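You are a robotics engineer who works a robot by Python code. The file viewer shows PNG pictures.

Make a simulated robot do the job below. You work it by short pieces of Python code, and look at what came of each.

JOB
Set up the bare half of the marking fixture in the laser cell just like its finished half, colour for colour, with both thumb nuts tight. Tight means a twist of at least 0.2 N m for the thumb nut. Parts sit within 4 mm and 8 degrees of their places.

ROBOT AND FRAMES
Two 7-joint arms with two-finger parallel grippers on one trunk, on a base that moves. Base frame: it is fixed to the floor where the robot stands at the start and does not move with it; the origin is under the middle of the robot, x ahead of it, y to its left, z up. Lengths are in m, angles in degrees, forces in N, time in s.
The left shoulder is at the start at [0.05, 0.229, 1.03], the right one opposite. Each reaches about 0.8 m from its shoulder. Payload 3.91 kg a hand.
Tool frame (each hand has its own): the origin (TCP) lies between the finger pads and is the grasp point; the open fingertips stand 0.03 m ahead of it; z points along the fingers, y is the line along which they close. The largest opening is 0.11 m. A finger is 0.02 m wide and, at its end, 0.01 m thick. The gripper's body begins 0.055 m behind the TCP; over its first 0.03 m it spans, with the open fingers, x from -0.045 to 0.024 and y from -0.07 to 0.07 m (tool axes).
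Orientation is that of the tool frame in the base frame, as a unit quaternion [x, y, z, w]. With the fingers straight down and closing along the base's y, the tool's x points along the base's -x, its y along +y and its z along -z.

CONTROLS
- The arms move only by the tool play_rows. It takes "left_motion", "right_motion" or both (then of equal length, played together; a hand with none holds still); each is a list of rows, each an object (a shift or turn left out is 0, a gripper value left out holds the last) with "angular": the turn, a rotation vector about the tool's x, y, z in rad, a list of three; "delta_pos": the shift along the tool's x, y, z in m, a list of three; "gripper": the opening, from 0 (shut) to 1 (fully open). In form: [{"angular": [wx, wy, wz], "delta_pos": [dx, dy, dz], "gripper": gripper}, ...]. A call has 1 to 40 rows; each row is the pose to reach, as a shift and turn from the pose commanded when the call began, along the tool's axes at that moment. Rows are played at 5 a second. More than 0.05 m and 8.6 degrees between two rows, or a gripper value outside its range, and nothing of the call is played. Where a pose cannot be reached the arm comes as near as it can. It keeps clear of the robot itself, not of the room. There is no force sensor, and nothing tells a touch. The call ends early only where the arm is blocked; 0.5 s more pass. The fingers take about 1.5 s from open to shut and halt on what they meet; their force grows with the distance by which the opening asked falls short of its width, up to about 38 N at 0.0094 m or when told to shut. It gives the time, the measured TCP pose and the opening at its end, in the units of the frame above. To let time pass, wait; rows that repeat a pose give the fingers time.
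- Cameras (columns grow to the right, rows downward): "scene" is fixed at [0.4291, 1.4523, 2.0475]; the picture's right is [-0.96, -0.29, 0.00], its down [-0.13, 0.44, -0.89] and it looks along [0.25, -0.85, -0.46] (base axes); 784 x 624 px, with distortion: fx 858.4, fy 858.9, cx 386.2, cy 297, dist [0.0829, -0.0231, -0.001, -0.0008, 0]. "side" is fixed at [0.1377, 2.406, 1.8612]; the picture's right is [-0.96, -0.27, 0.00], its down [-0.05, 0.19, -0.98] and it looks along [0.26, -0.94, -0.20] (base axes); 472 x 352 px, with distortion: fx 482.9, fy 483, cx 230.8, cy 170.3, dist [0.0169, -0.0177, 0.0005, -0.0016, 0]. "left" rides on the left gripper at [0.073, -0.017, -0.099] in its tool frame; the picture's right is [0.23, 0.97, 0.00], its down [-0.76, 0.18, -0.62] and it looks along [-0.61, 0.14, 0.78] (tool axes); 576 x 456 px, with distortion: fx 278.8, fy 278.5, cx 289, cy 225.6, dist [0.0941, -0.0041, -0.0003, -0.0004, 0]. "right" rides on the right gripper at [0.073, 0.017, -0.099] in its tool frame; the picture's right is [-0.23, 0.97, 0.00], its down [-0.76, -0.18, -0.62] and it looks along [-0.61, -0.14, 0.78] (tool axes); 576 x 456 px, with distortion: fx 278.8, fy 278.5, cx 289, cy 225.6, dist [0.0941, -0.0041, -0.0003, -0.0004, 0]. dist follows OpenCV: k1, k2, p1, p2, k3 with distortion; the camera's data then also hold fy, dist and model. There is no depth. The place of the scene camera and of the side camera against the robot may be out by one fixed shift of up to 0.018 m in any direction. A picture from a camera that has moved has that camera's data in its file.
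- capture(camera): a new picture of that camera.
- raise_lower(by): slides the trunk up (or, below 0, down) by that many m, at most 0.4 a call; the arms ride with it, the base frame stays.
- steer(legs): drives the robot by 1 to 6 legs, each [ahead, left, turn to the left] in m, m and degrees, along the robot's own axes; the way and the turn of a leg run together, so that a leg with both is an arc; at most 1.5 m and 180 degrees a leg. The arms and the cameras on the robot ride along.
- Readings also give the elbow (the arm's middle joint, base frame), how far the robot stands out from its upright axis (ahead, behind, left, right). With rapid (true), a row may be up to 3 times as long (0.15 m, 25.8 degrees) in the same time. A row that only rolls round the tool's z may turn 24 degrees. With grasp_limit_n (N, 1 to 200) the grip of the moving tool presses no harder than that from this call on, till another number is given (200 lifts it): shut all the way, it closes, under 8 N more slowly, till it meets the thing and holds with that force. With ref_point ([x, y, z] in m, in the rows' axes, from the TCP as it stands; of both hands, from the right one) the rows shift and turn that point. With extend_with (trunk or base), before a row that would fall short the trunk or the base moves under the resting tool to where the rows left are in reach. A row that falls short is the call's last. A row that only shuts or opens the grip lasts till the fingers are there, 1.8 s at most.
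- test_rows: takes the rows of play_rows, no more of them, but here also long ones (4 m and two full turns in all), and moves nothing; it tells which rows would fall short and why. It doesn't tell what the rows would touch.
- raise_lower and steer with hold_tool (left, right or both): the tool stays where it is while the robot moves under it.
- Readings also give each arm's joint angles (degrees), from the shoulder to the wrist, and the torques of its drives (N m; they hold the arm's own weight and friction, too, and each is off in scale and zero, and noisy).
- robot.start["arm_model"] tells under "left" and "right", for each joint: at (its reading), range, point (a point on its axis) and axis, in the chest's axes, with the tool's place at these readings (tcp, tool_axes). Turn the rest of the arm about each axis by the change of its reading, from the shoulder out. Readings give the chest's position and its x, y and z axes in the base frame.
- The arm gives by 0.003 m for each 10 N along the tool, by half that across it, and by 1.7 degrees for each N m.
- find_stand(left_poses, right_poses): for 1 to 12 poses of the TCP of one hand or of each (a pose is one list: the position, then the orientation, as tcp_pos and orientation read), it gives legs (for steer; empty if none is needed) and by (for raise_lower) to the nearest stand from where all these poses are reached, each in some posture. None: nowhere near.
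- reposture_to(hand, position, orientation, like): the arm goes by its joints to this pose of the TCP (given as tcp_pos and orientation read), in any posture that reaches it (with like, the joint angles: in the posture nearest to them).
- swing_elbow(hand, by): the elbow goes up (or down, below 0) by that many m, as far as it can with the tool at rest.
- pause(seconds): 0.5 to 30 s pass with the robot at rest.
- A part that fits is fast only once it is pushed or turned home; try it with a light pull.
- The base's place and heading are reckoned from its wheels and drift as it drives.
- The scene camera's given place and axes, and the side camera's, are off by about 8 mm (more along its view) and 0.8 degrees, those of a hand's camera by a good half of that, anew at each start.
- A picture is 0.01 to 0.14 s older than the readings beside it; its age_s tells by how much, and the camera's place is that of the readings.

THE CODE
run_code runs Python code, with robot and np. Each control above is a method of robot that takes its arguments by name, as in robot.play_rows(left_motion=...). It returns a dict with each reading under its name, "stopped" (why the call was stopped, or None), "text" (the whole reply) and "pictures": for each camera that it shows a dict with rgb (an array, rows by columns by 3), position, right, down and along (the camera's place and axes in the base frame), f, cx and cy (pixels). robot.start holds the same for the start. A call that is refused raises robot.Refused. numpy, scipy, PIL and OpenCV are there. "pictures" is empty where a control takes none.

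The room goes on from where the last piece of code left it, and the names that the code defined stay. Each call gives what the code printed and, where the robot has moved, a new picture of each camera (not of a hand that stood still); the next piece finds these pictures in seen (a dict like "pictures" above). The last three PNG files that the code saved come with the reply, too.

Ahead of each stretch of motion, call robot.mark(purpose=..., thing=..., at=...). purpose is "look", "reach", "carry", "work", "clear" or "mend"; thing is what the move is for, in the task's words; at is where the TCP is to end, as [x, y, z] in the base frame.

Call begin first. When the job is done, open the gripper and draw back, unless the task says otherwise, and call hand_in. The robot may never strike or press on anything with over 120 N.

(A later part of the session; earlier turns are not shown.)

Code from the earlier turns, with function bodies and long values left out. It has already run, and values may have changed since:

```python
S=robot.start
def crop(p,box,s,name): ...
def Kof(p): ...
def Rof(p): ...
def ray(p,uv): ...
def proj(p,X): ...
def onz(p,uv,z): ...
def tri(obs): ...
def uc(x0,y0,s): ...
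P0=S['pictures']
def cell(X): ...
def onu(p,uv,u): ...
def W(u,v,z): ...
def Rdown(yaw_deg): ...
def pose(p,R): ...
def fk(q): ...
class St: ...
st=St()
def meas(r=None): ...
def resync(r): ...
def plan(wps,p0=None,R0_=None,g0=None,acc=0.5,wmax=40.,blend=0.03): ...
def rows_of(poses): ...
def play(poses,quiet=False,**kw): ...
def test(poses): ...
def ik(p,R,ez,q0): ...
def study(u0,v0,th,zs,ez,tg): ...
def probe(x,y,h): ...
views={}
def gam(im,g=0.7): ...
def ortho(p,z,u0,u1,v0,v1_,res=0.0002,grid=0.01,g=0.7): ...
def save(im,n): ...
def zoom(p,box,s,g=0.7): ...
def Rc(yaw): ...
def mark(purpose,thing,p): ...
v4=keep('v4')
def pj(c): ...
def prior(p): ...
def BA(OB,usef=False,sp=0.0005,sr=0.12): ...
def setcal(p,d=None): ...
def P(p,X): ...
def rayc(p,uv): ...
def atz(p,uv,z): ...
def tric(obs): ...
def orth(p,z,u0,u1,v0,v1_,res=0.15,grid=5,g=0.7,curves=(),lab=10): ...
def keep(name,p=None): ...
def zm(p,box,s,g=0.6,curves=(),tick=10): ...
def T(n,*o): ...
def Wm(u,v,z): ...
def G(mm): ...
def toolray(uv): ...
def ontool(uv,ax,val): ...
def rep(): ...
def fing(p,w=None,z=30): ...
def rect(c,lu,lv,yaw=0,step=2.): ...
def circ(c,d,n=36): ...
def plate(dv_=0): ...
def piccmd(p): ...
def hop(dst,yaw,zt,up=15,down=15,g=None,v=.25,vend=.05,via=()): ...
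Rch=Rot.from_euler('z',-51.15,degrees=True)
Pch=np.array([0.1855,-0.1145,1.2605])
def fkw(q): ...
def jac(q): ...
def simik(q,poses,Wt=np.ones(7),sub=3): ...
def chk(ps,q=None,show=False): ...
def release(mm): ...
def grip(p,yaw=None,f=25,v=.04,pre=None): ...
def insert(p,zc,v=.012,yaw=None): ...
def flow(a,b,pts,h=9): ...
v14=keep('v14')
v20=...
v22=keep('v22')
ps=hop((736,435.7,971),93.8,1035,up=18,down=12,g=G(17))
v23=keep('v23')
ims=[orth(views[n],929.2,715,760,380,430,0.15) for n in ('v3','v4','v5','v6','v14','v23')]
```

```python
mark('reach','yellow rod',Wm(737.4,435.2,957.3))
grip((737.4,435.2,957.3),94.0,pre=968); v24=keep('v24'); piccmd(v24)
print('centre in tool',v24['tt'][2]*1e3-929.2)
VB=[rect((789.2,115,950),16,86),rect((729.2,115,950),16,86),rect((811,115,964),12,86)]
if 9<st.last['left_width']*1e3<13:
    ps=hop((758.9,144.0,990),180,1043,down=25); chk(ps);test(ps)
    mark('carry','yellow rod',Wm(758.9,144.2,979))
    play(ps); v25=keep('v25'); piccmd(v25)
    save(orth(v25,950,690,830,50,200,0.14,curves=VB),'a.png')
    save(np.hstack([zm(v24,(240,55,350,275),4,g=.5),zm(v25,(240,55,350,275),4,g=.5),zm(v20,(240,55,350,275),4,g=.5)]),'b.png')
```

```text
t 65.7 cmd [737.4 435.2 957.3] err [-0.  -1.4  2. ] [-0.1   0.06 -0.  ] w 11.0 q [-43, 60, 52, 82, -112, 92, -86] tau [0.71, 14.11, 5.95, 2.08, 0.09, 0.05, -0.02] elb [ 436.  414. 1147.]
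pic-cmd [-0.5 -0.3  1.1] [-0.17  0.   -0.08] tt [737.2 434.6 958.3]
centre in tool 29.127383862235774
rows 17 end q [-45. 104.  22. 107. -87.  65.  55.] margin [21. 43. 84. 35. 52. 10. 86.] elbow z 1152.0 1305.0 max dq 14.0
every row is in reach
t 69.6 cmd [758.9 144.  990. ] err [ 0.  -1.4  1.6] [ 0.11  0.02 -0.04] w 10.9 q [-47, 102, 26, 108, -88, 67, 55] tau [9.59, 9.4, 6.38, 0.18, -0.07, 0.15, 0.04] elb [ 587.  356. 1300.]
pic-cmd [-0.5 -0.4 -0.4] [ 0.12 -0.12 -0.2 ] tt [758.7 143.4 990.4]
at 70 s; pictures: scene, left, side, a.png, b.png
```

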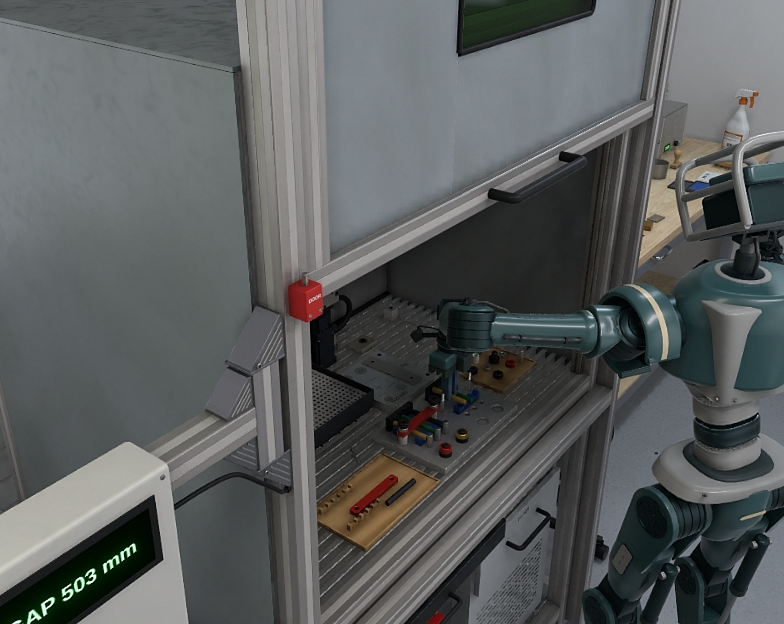

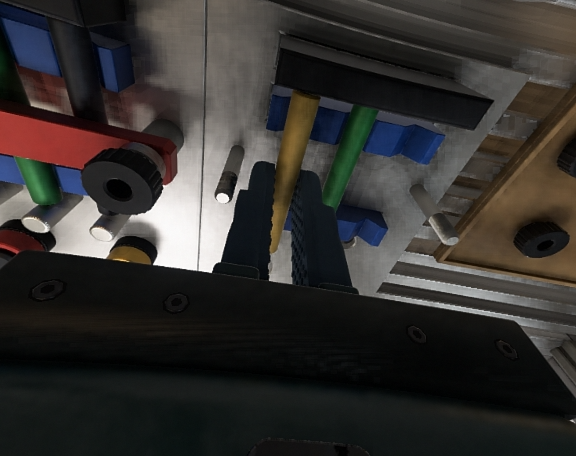

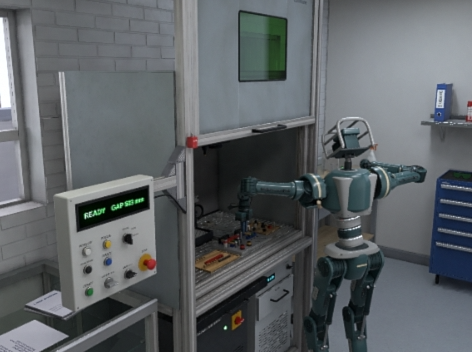

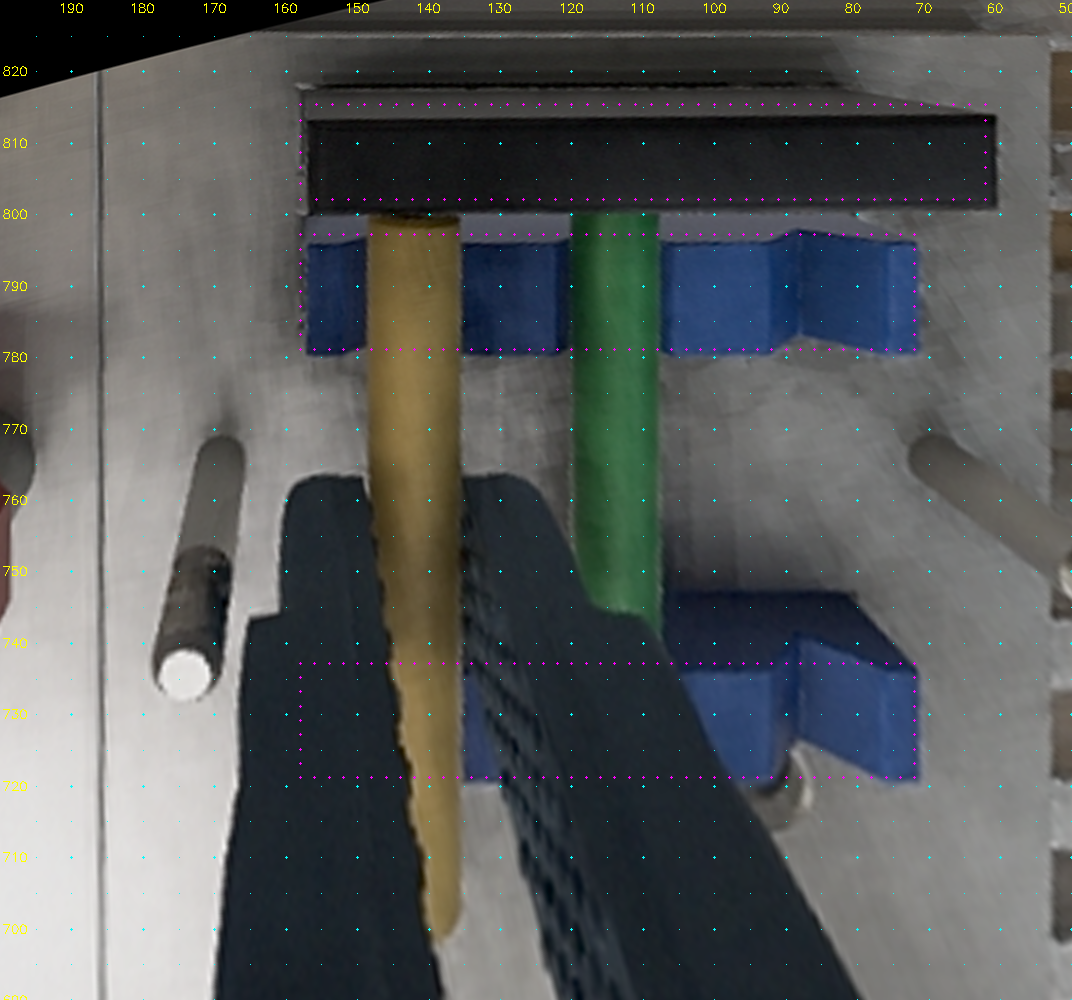

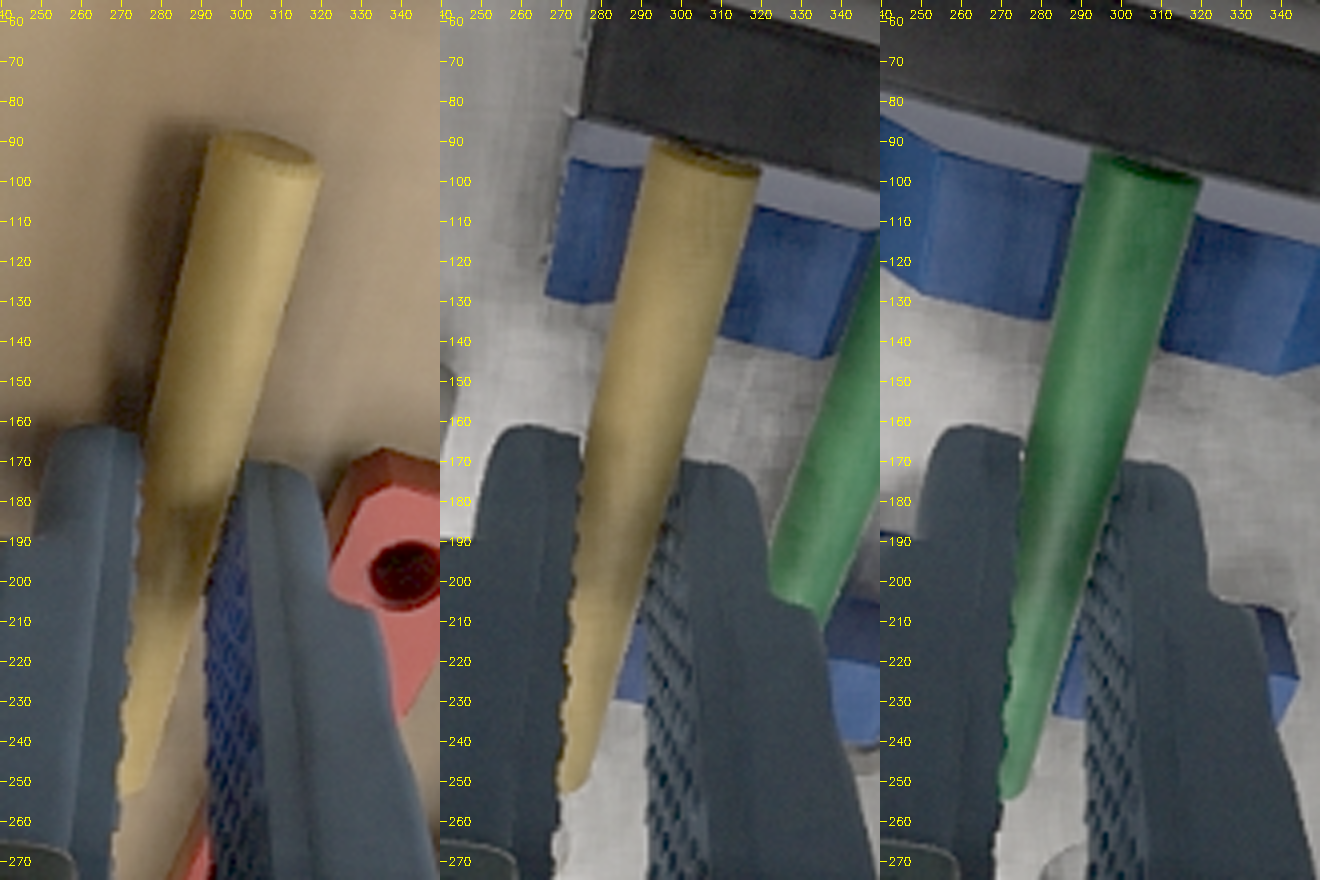

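```python
mark('carry','yellow rod',Wm(758.8,144.5,978.3))
insert((758.8,144.5,978.3),986,v=.02); piccmd(keep('v26'))
mark('clear','yellow rod',st.p+[0,0,.02]); release(15); v27=keep('v27'); rep()
save(orth(v27,950,690,830,50,200,0.2,curves=VB),'a.png')
save(orth(v23,929.2,645,700,380,510,0.14),'b.png')
```

```text
t 70.7 cmd [758.8 144.5 978.3] err [-0.4 -1.6  3.1] [ 0.13 -0.09 -0.04] w 10.9 q [-49, 104, 25, 107, -88, 64, 55] tau [7.3, 10.08, 5.5, -0.14, 0.18, -0.34, -0.13] elb [ 589.  354. 1300.]
pic-cmd [-0.2 -0.9  1. ] [ 0.12 -0.12 -0.2 ] tt [758.6 143.7 979.7]
t 71.6 cmd [758.8 144.5 978.3] err [ 1.  -1.1  0.7] [ 0.25 -0.07 -0.04] w 15.1 q [-49, 104, 25, 107, -88, 64, 55] tau [9.41, 8.93, 6.08, 0.03, -0.04, 0.18, -0.07] elb [ 589.  354. 1300.]
at 72 s; pictures: scene, left, side, a.png, b.png
```

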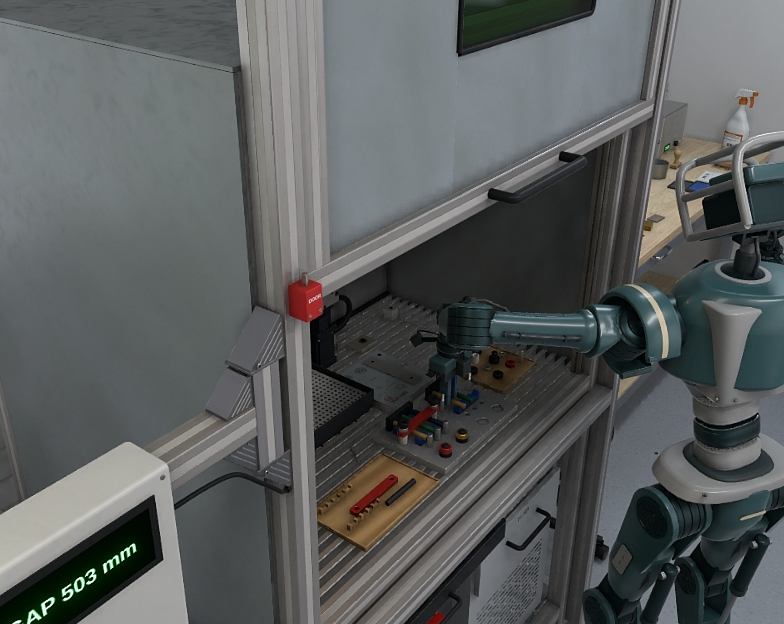

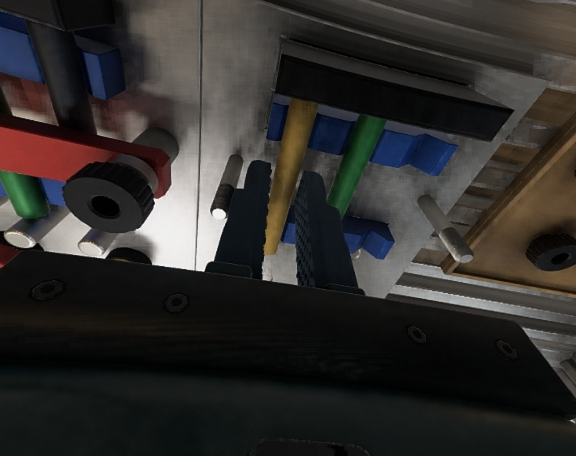

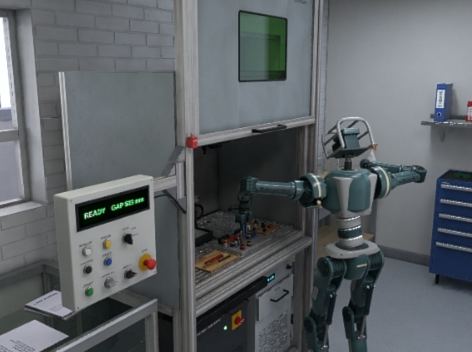

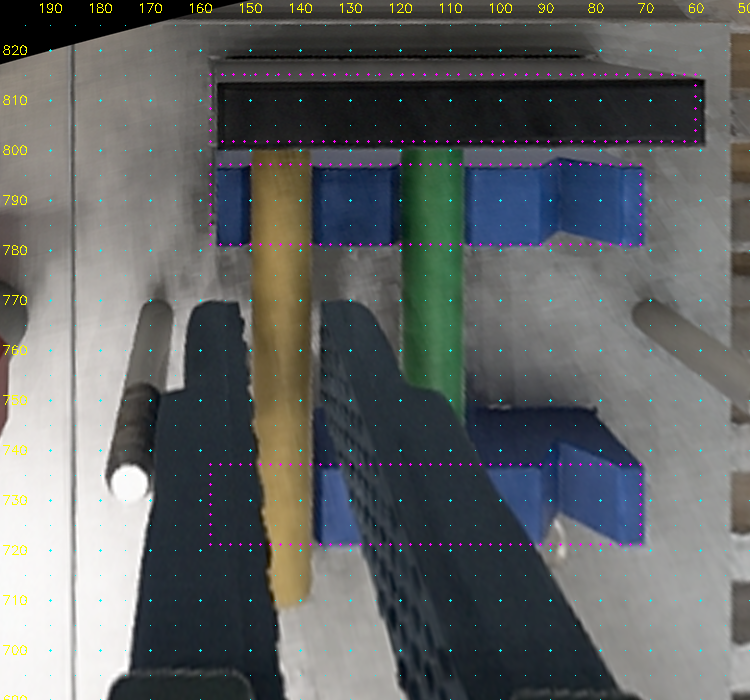

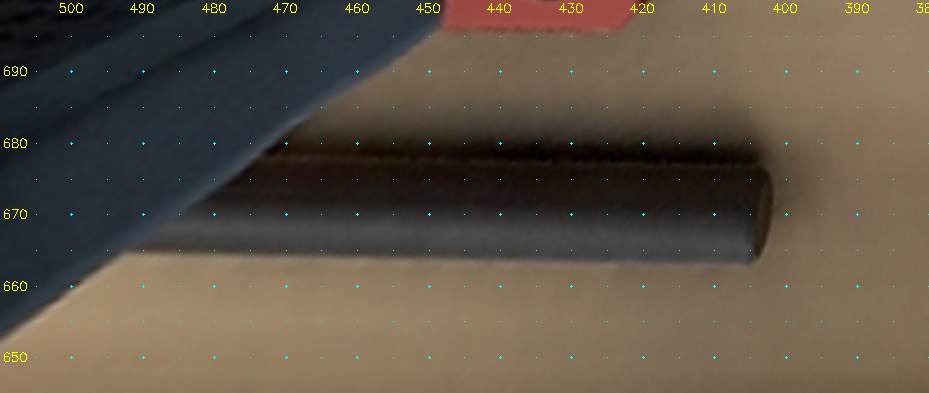

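```python
ps=hop((670.9,448.9,971),88.9,1037,up=22,down=12,g=G(20)); chk(ps);test(ps)
mark('reach','black rod',Wm(670.9,448.9,957))
play(ps); v28=keep('v28'); piccmd(v28)
save(orth(v28,929.2,645,720,390,510,0.13),'a.png')
```

```text
rows 17 end q [ -52.   49.   65.   94. -113.   96.  -94.] margin [13. 44. 74. 32. 51.  8. 78.] elbow z 1139.0 1299.0 max dq 13.6
every row is in reach
t 75.4 cmd [670.9 448.9 971. ] err [-0.6 -0.8  1.6] [-0.32 -0.06  0.33] w 19.9 q [-52, 49, 65, 94, -113, 96, -93] tau [-2.08, 10.57, 6.74, 2.52, 0.0, 0.01, -0.11] elb [ 373.  417. 1140.]
pic-cmd [ 0.2 -1.4  1.3] [-0.18  0.02  0.27] tt [670.8 448.2 972. ]
at 75 s; pictures: scene, left, side, a.png
```

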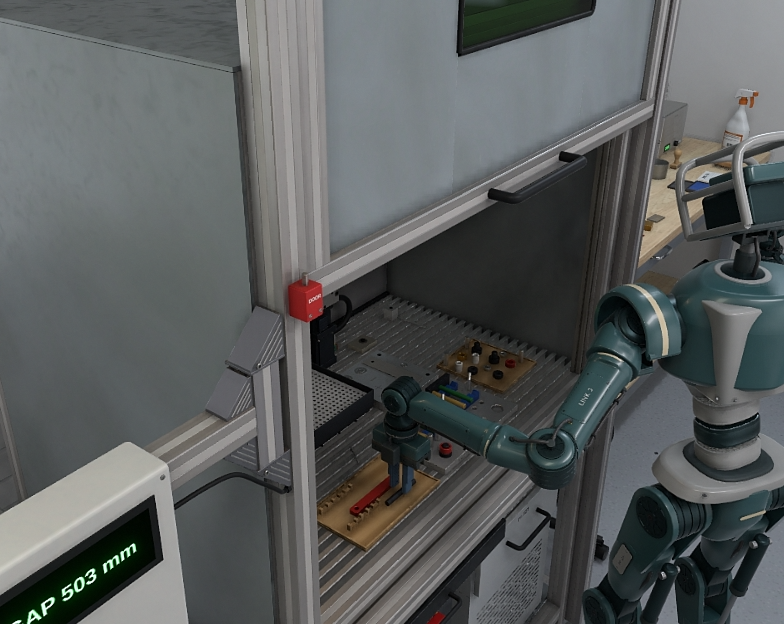

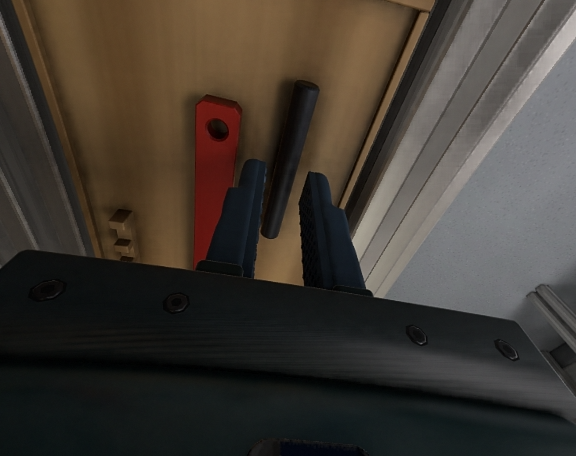

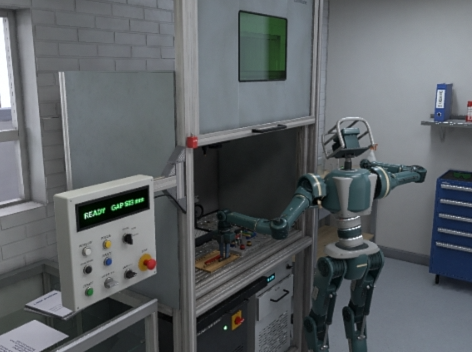

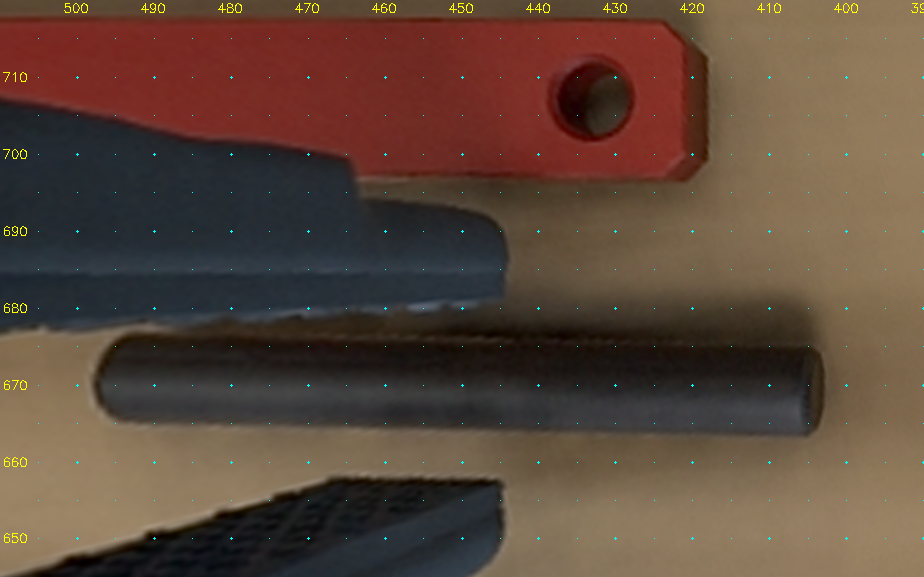

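```python
mark('reach','black rod',Wm(670.4,449.1,956.8))
grip((670.4,449.1,956.8),88.6,pre=968); v29=keep('v29'); piccmd(v29)
print('centre in tool',v29['tt'][2]*1e3-929.2)
if 9<st.last['left_width']*1e3<13:
    ps=hop((758.9,84.8,990),180,1043,down=25); chk(ps);test(ps)
    mark('carry','black rod',Wm(758.9,84.6,979))
    play(ps); v30=keep('v30'); piccmd(v30)
    save(orth(v30,950,690,830,20,170,0.14,g=.55,curves=VB),'a.png')
```

```text
t 77.0 cmd [670.4 449.1 956.8] err [-0.3 -0.9  1.3] [-0.16 -0.03  0.06] w 11.2 q [-52, 49, 62, 93, -114, 94, -94] tau [-2.21, 11.56, 6.62, 2.8, 0.08, 0.04, -0.05] elb [ 373.  413. 1136.]
pic-cmd [ 0.1 -0.5  0.1] [-0.24 -0.02 -0.  ] tt [670.3 448.6 957.3]
centre in tool 28.060801531354855
rows 18 end q [-54. 116.  29. 107. -83.  60.  62.] margin [12. 31. 73. 30. 51.  7. 78.] elbow z 1138.0 1337.0 max dq 14.8
every row is in reach
t 81.1 cmd [758.9  84.8 990. ] err [ 0.8 -1.1  0.8] [0.23 0.04 0.21] w 11.1 q [-52, 117, 26, 107, -81, 58, 62] tau [11.14, 8.14, 6.29, -0.96, 0.12, 0.17, -0.09] elb [ 619.  303. 1336.]
pic-cmd [ 1.3  0.  -0.7] [ 0.15 -0.1   0.15] tt [759.6  84.4 990. ]
at 81 s; pictures: scene, left, side, a.png
```

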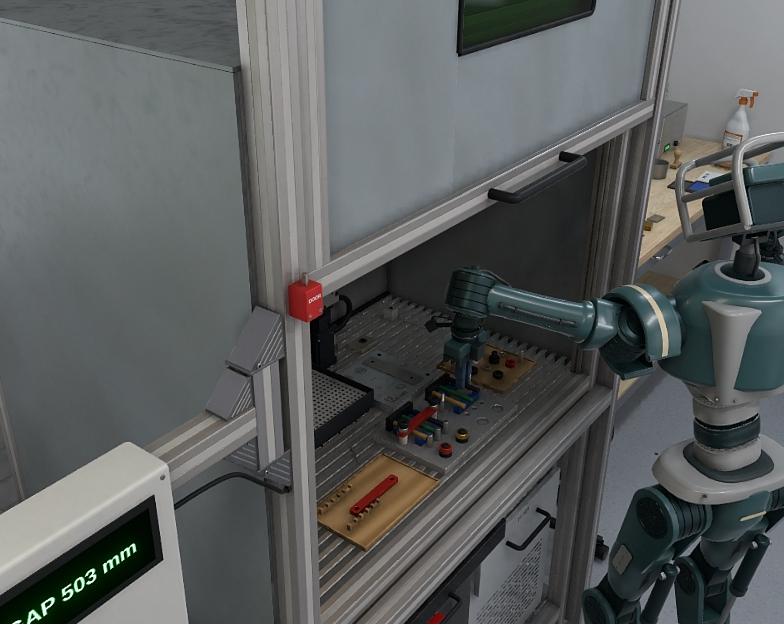

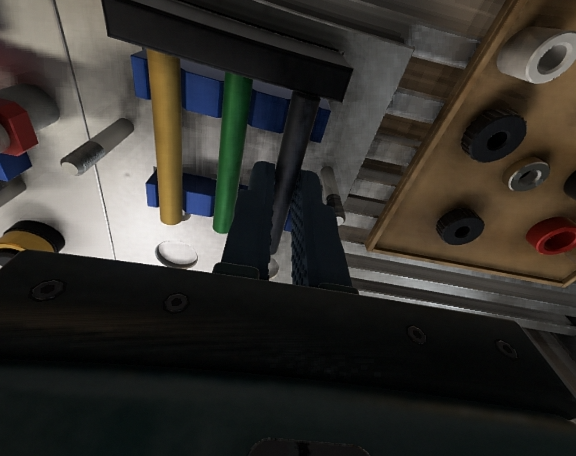

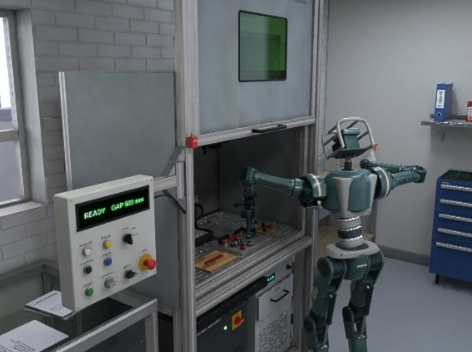

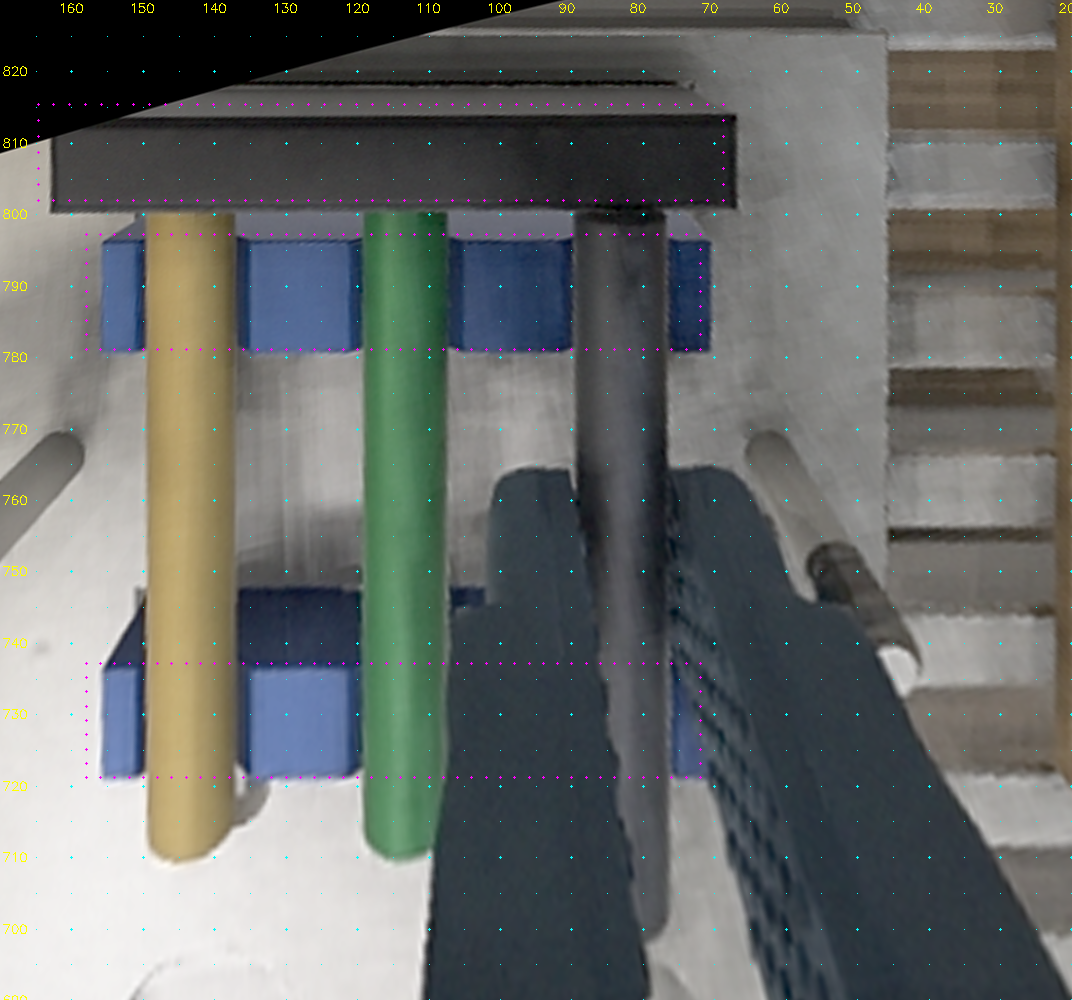

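```python
mark('carry','black rod',Wm(758.4,83.8,977.8))
insert((758.4,83.8,977.8),986,v=.02); piccmd(keep('v31'))
mark('clear','black rod',st.p+[0,0,.02]); release(15.3); v32=keep('v32'); rep()
save(orth(v32,950,690,830,20,170,0.2,curves=VB),'a.png')
save(orth(v30,923.2,680,900,-110,40,0.25),'b.png')
save(zoom(S['pictures']['scene'],(425,325,545,400),11,g=.6),'c.png')
```

```text
t 82.1 cmd [758.4  83.8 977.8] err [ 0.1 -0.9  1.9] [0.2  0.15 0.21] w 11.1 q [-54, 118, 26, 106, -81, 56, 63] tau [11.98, 7.44, 5.64, 0.05, 0.1, -0.2, 0.05] elb [ 626.  294. 1333.]
pic-cmd [ 0.1 -0.   1. ] [0.18 0.06 0.13] tt [758.4  83.5 978.8]
t 82.7 cmd [758.4  83.8 977.8] err [0.2 0.  2.6] [0.2  0.15 0.21] w 14.8 q [-54, 118, 26, 106, -81, 56, 63] tau [12.11, 6.92, 6.35, -0.49, 0.21, -0.4, -0.11] elb [ 625.  299. 1334.]
at 83 s; pictures: scene, left, side, a.png, b.png, c.png
```

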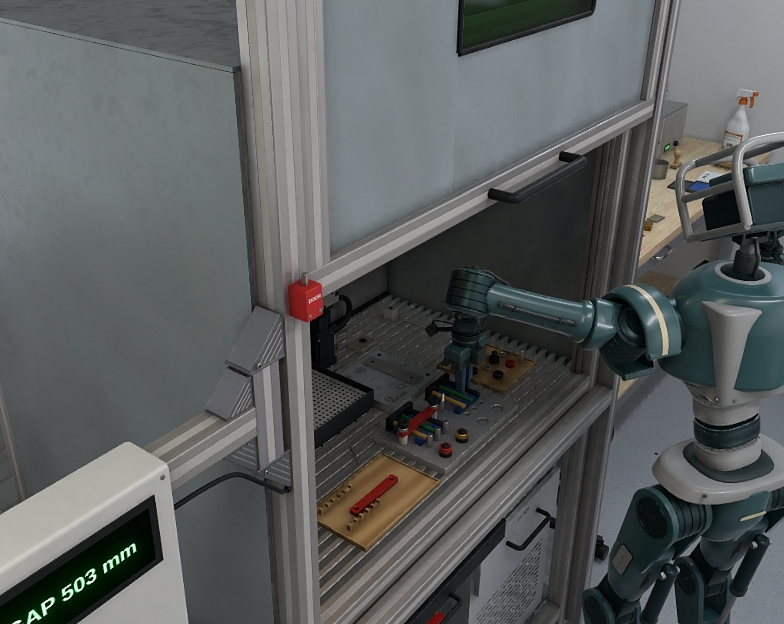

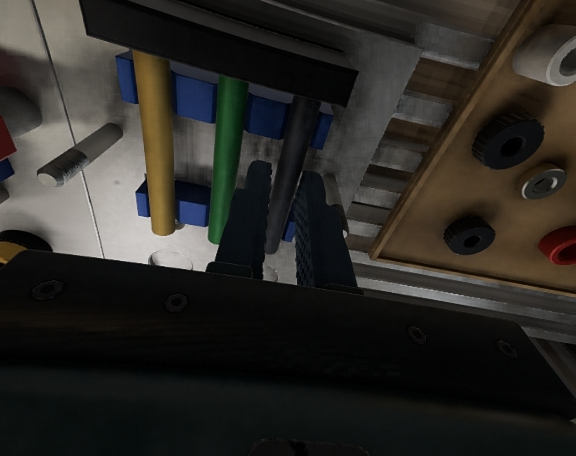

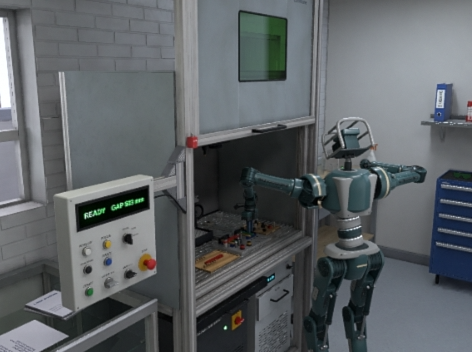

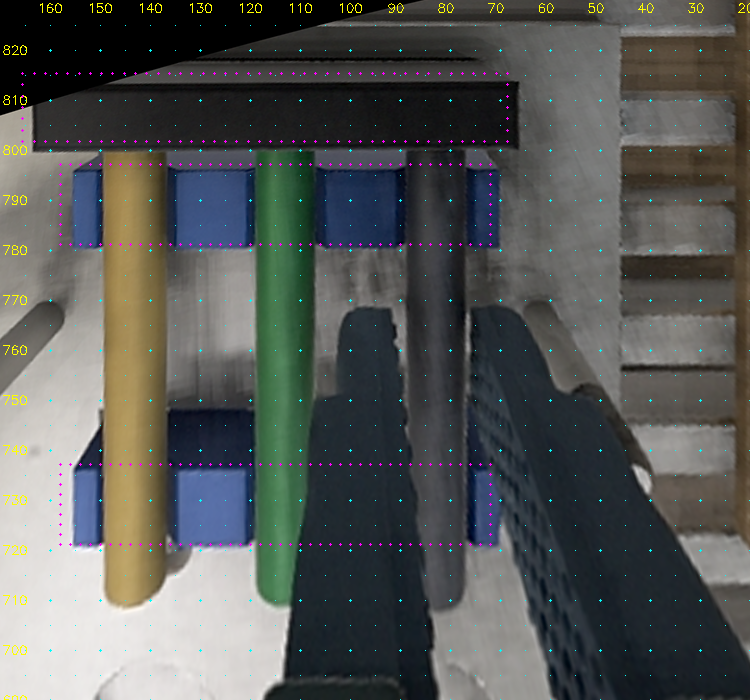

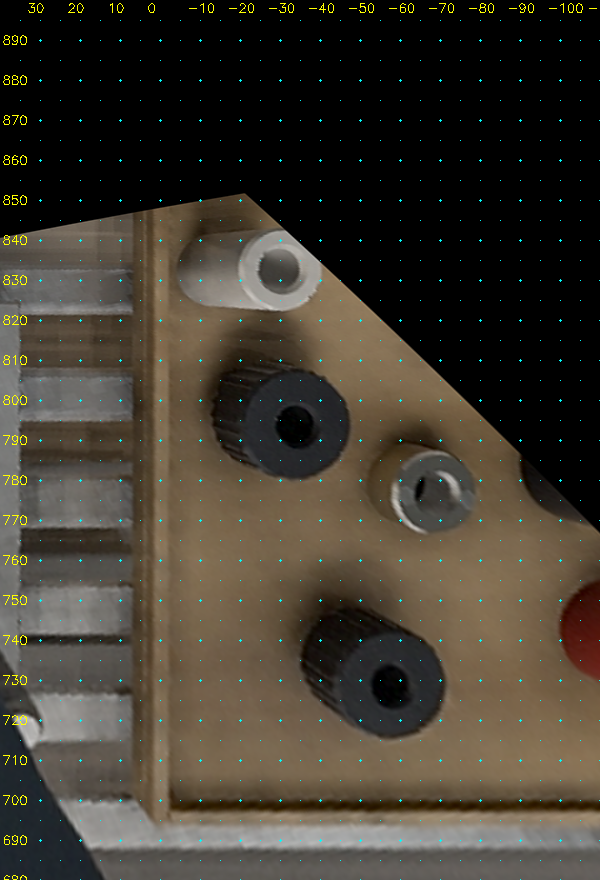

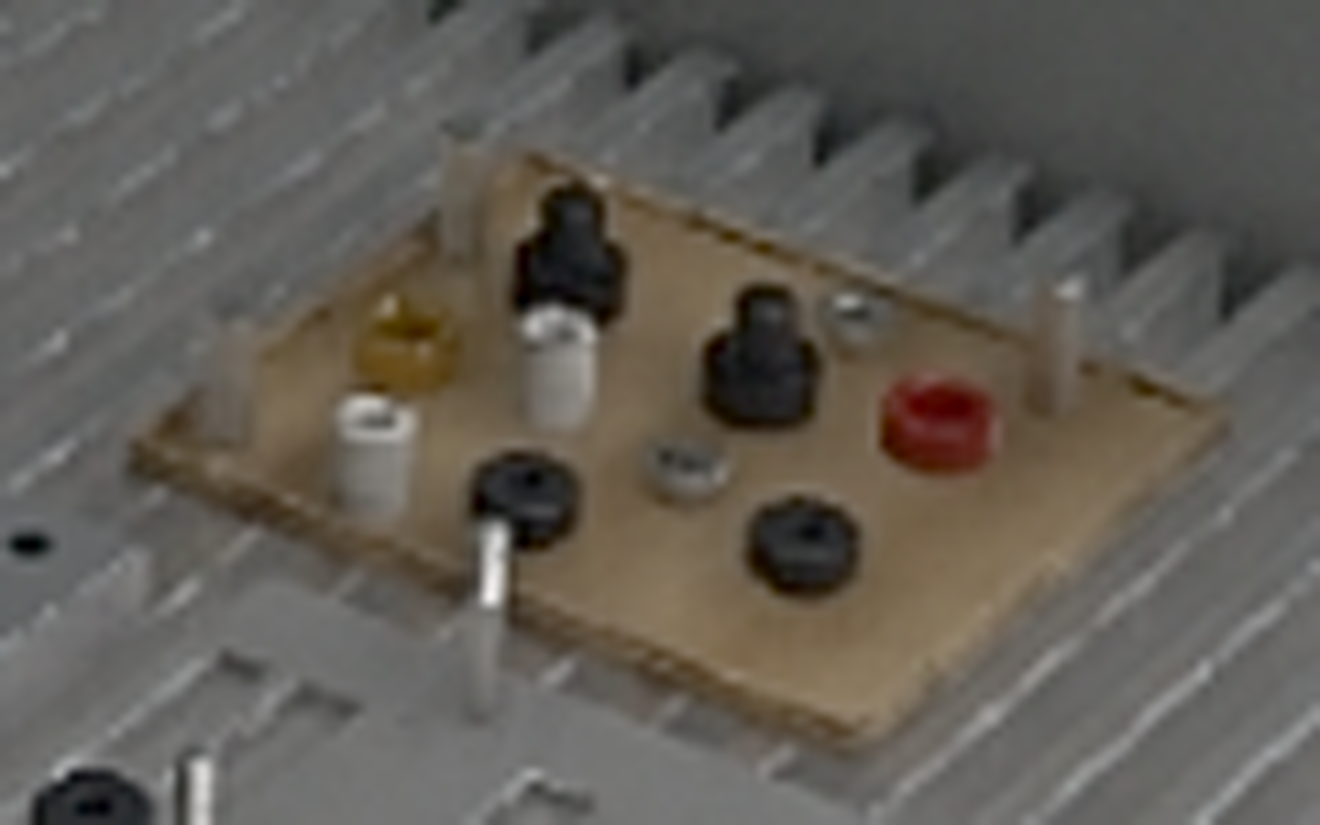

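```python
for uu in (.85,.9,1.0,1.1):
    print(uu,cell(onu(P0['side'],e_(225,275) if False else uc(160,100,5)(225,275),uu)),cell(onu(P0['side'],uc(160,100,5)(275,238),uu)))
ps=plan([dict(p=Wm(758.4,83.8,1000),v=.08,b=0),dict(p=Wm(760,78,1035),R=Rc(160),g=G(25),b=.03),dict(p=Wm(780,20,1050),R=Rc(85),g=G(60),b=.03),dict(p=Wm(800,-35,1050),R=Rc(5),g=G(90))])
chk(ps);test(ps)
mark('reach','steel pin',Wm(868,-16,976))
play(ps); v33=keep('v33'); piccmd(v33)
save(zm(v33,(0,0,576,320),3,tick=20),'a.png')
save(orth(v33,923.2,690,930,-260,40,0.22,grid=10,lab=20),'b.png')
```

```text
0.85 [0.85  0.394 1.451] [0.85   0.3103 1.4796]
0.9 [0.9    0.3336 1.438 ] [0.9    0.2473 1.4675]
1.0 [1.     0.2129 1.412 ] [1.     0.1213 1.4433]
1.1 [1.1    0.0921 1.386 ] [ 1.1    -0.0048  1.4191]
rows 25 end q [ -66.  133.   50.   90.  -73.   69. -110.] margin [ 0. 14. 97. 37. 83. 46. 62.] elbow z 1337.0 1353.0 max dq 7.9
every row is in reach
t 88.6 cmd [ 800.  -35. 1050.] err [1.6 0.2 1.7] [-0.22 -0.05  0.09] w 89.7 q [-61, 136, 43, 90, -68, 66, -112] tau [14.95, 4.55, 6.13, -1.86, 0.13, 0.19, -0.06] elb [ 661.  205. 1356.]
pic-cmd [-0.8 -0.5  1.4] [-0.36  0.07  0.01] tt [ 800.3  -35.1 1051. ]
at 89 s; pictures: scene, left, side, a.png, b.png
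```

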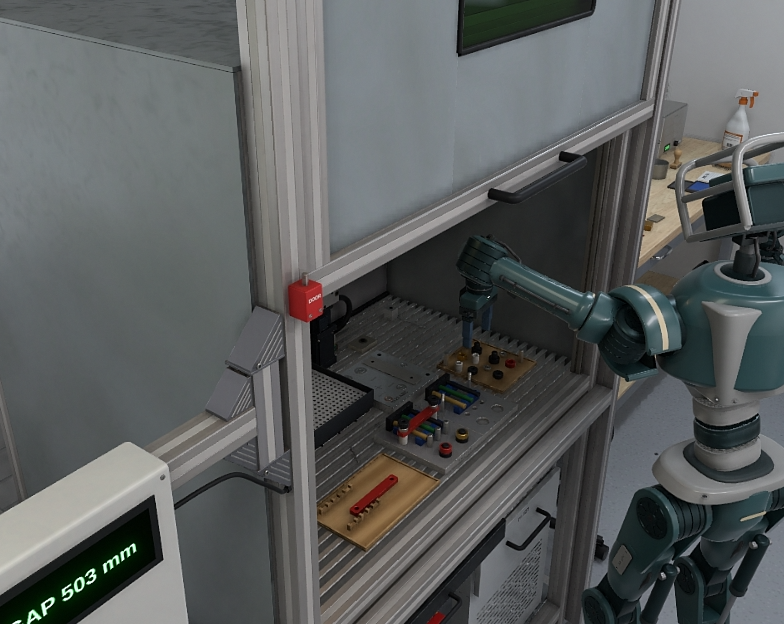

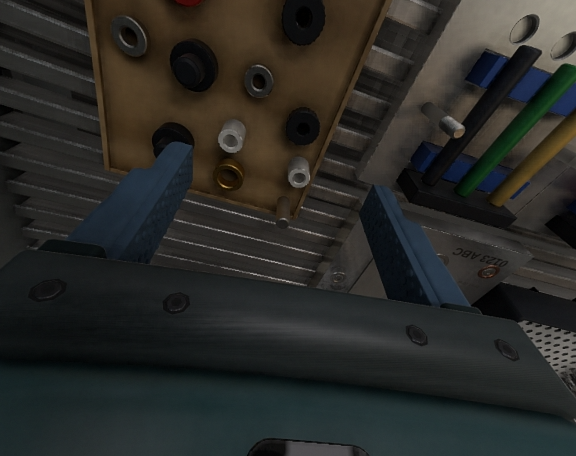

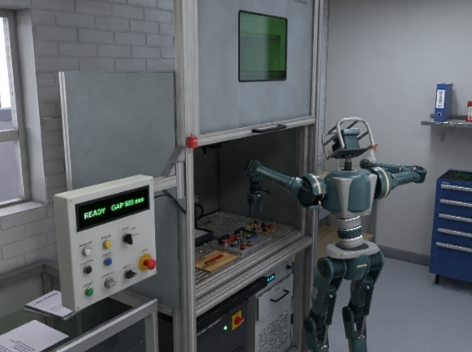

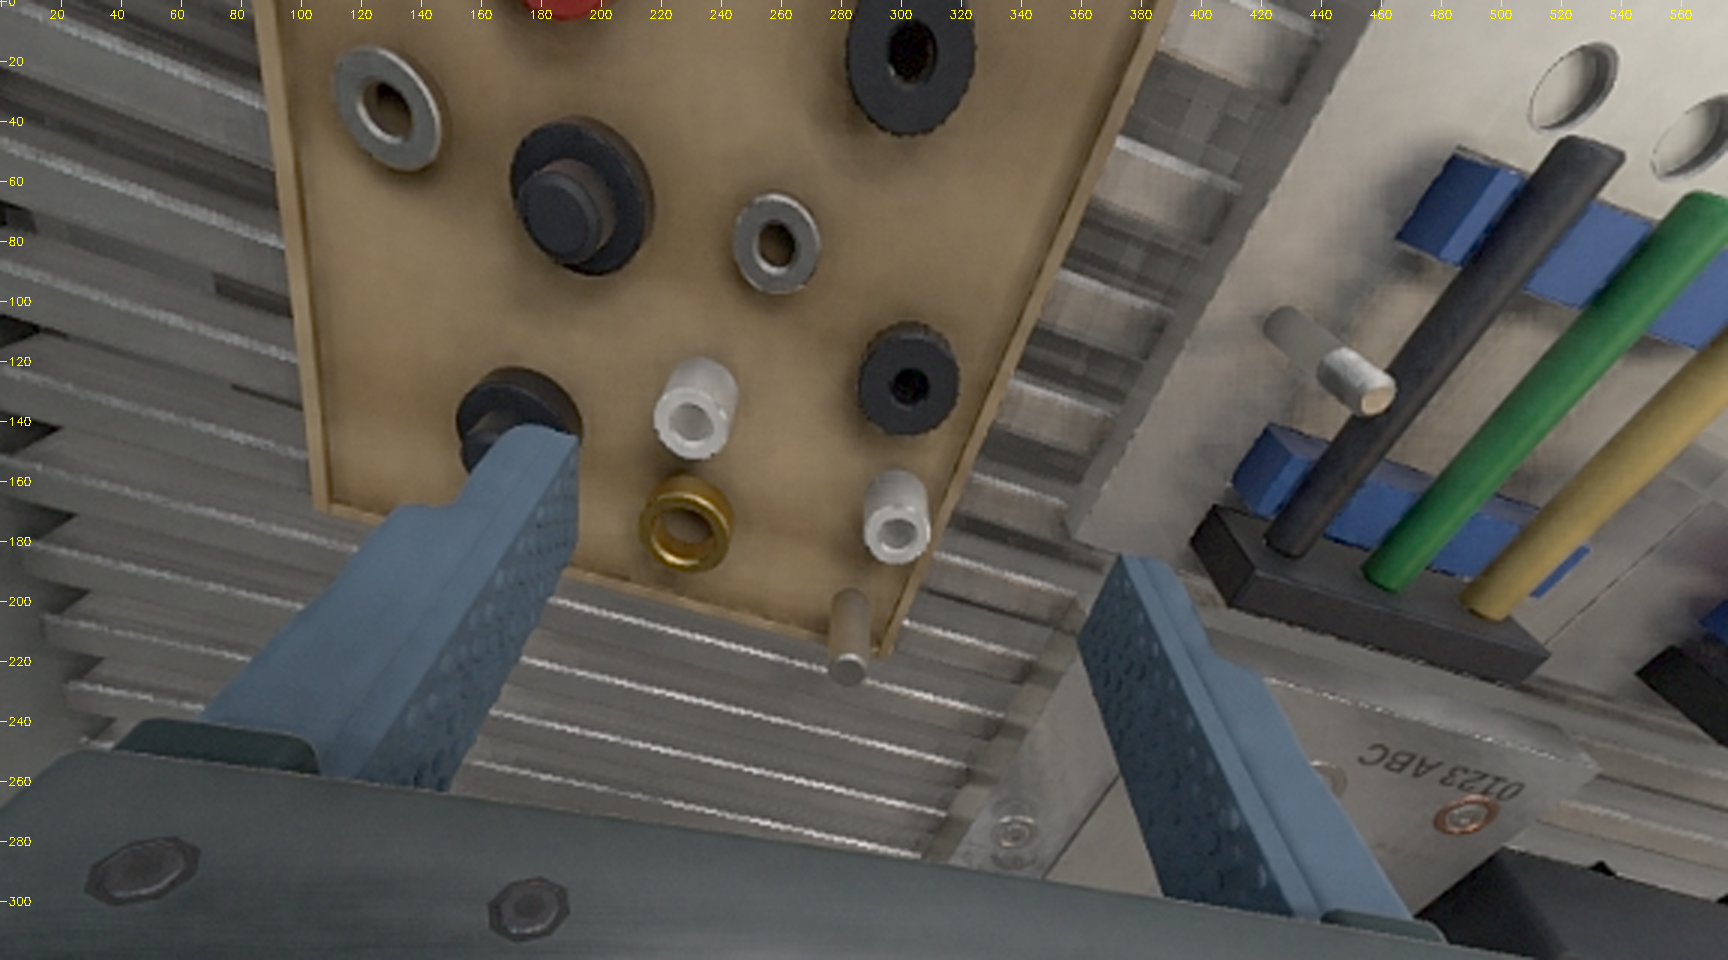

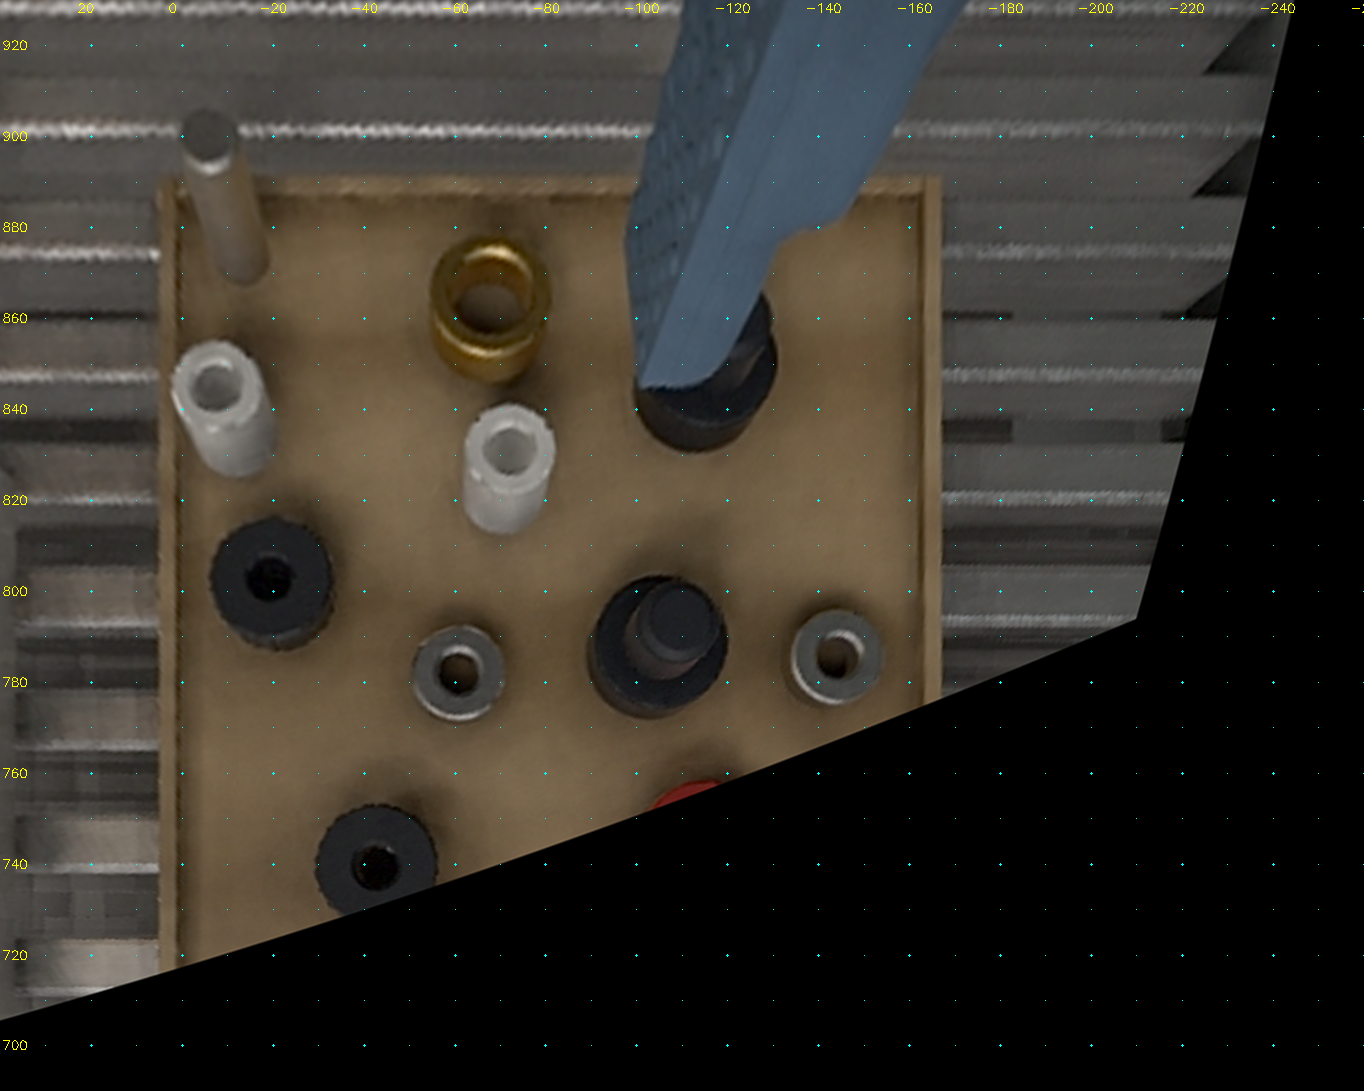

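```python
def ikw(p,R,ez,q0):
    q,e,el=ik(Rch.inv().apply(p-Pch),Rch.inv()*R,ez/1e3-Pch[2],np.array(q0,float)); return q,e
qn=np.array(st.last['left_joint angles'])
test(plan([dict(p=Wm(869,-13,1010),R=Rc(0)),dict(p=Wm(869,-13,976))]))
for ez in (1180,1230,1280):
    qg,e=ikw(Wm(868,-13,1040),Rc(0),ez,[65,45,-70,65,-105,90,-130]); print(ez,qg.round(0),round(e,3))
    for s in np.linspace(0,1,7):
        t,R_,pts=fkw(qn+(qg-qn)*s); print('   ',(cell(t)*1e3).round(0),(cell(pts[5])*1e3).round(0),(cell(pts[3])*1e3).round(0),R_.apply([0,0,1]).round(2))
```

```text
left hand would fall short: row 4, 5 (row 4: joint 1, 2 at its end (1 is at the shoulder); short by 0.009 m and 0.0 degrees; another posture of the arm reaches the last pose; with extend_with the robot looks for a place from which the rows are in reach)
1180 [  67.   45.  -55.   72. -111.  101. -130.] 0.0
    [ 800.  -35. 1053.] [ 800.  -34. 1243.] [ 658.  204. 1359.] [-0. -0. -1.]
    [ 869.  131. 1120.] [ 839.  117. 1307.] [ 609.  297. 1376.] [ 0.17  0.01 -0.98]
    [ 865.  258. 1117.] [ 836.  244. 1304.] [ 563.  365. 1336.] [ 0.17  0.02 -0.99]
    [ 844.  295. 1056.] [ 832.  298. 1245.] [ 547.  389. 1262.] [ 0.05 -0.04 -1.  ]
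    [841. 235. 994.] [ 849.  256. 1182.] [ 568.  362. 1190.] [-0.08 -0.09 -0.99]
    [854. 116. 983.] [ 873.  138. 1171.] [ 616.  294. 1156.] [-0.13 -0.07 -0.99]
    [ 868.  -13. 1040.] [ 868.  -13. 1230.] [ 664.  203. 1180.] [-0.  0. -1.]
1230 [  81.   49.  -81.   72.  -96.   90. -127.] 0.0
    [ 800.  -35. 1053.] [ 800.  -34. 1243.] [ 658.  204. 1359.] [-0. -0. -1.]
    [ 868.  138. 1118.] [ 839.  126. 1306.] [ 605.  298. 1382.] [ 0.16  0.01 -0.99]
    [ 858.  263. 1108.] [ 834.  257. 1296.] [ 558.  367. 1343.] [ 0.13 -0.02 -0.99]
    [ 836.  287. 1039.] [ 829.  304. 1228.] [ 545.  390. 1270.] [-0.  -0.1 -1. ]
    [833. 213. 979.] [ 848.  249. 1165.] [ 573.  363. 1205.] [-0.14 -0.15 -0.98]
    [847.  94. 977.] [ 871.  125. 1163.] [ 625.  296. 1186.] [-0.18 -0.11 -0.98]
    [ 868.  -13. 1040.] [ 868.  -13. 1230.] [ 671.  214. 1230.] [-0.  0. -1.]
1280 [  97.   48. -107.   72.  -82.   80. -127.] 0.0
    [ 800.  -35. 1053.] [ 800.  -34. 1243.] [ 658.  204. 1359.] [-0. -0. -1.]
    [ 866.  149. 1115.] [ 840.  140. 1303.] [ 600.  302. 1385.] [ 0.15 -0.   -0.99]
    [ 849.  271. 1090.] [ 829.  276. 1279.] [ 551.  372. 1343.] [ 0.09 -0.06 -0.99]
    [ 824.  272. 1010.] [ 824.  309. 1196.] [ 543.  391. 1266.] [-0.07 -0.18 -0.98]
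    [821. 177. 955.] [ 845.  232. 1135.] [ 581.  356. 1208.] [-0.22 -0.23 -0.95]
    [835.  60. 965.] [ 867.  102. 1148.] [ 637.  286. 1210.] [-0.24 -0.15 -0.96]
    [ 868.  -13. 1040.] [ 868.  -13. 1230.] [ 673.  210. 1280.] [ 0. -0. -1.]
at 89 s; pictures: scene, side
```

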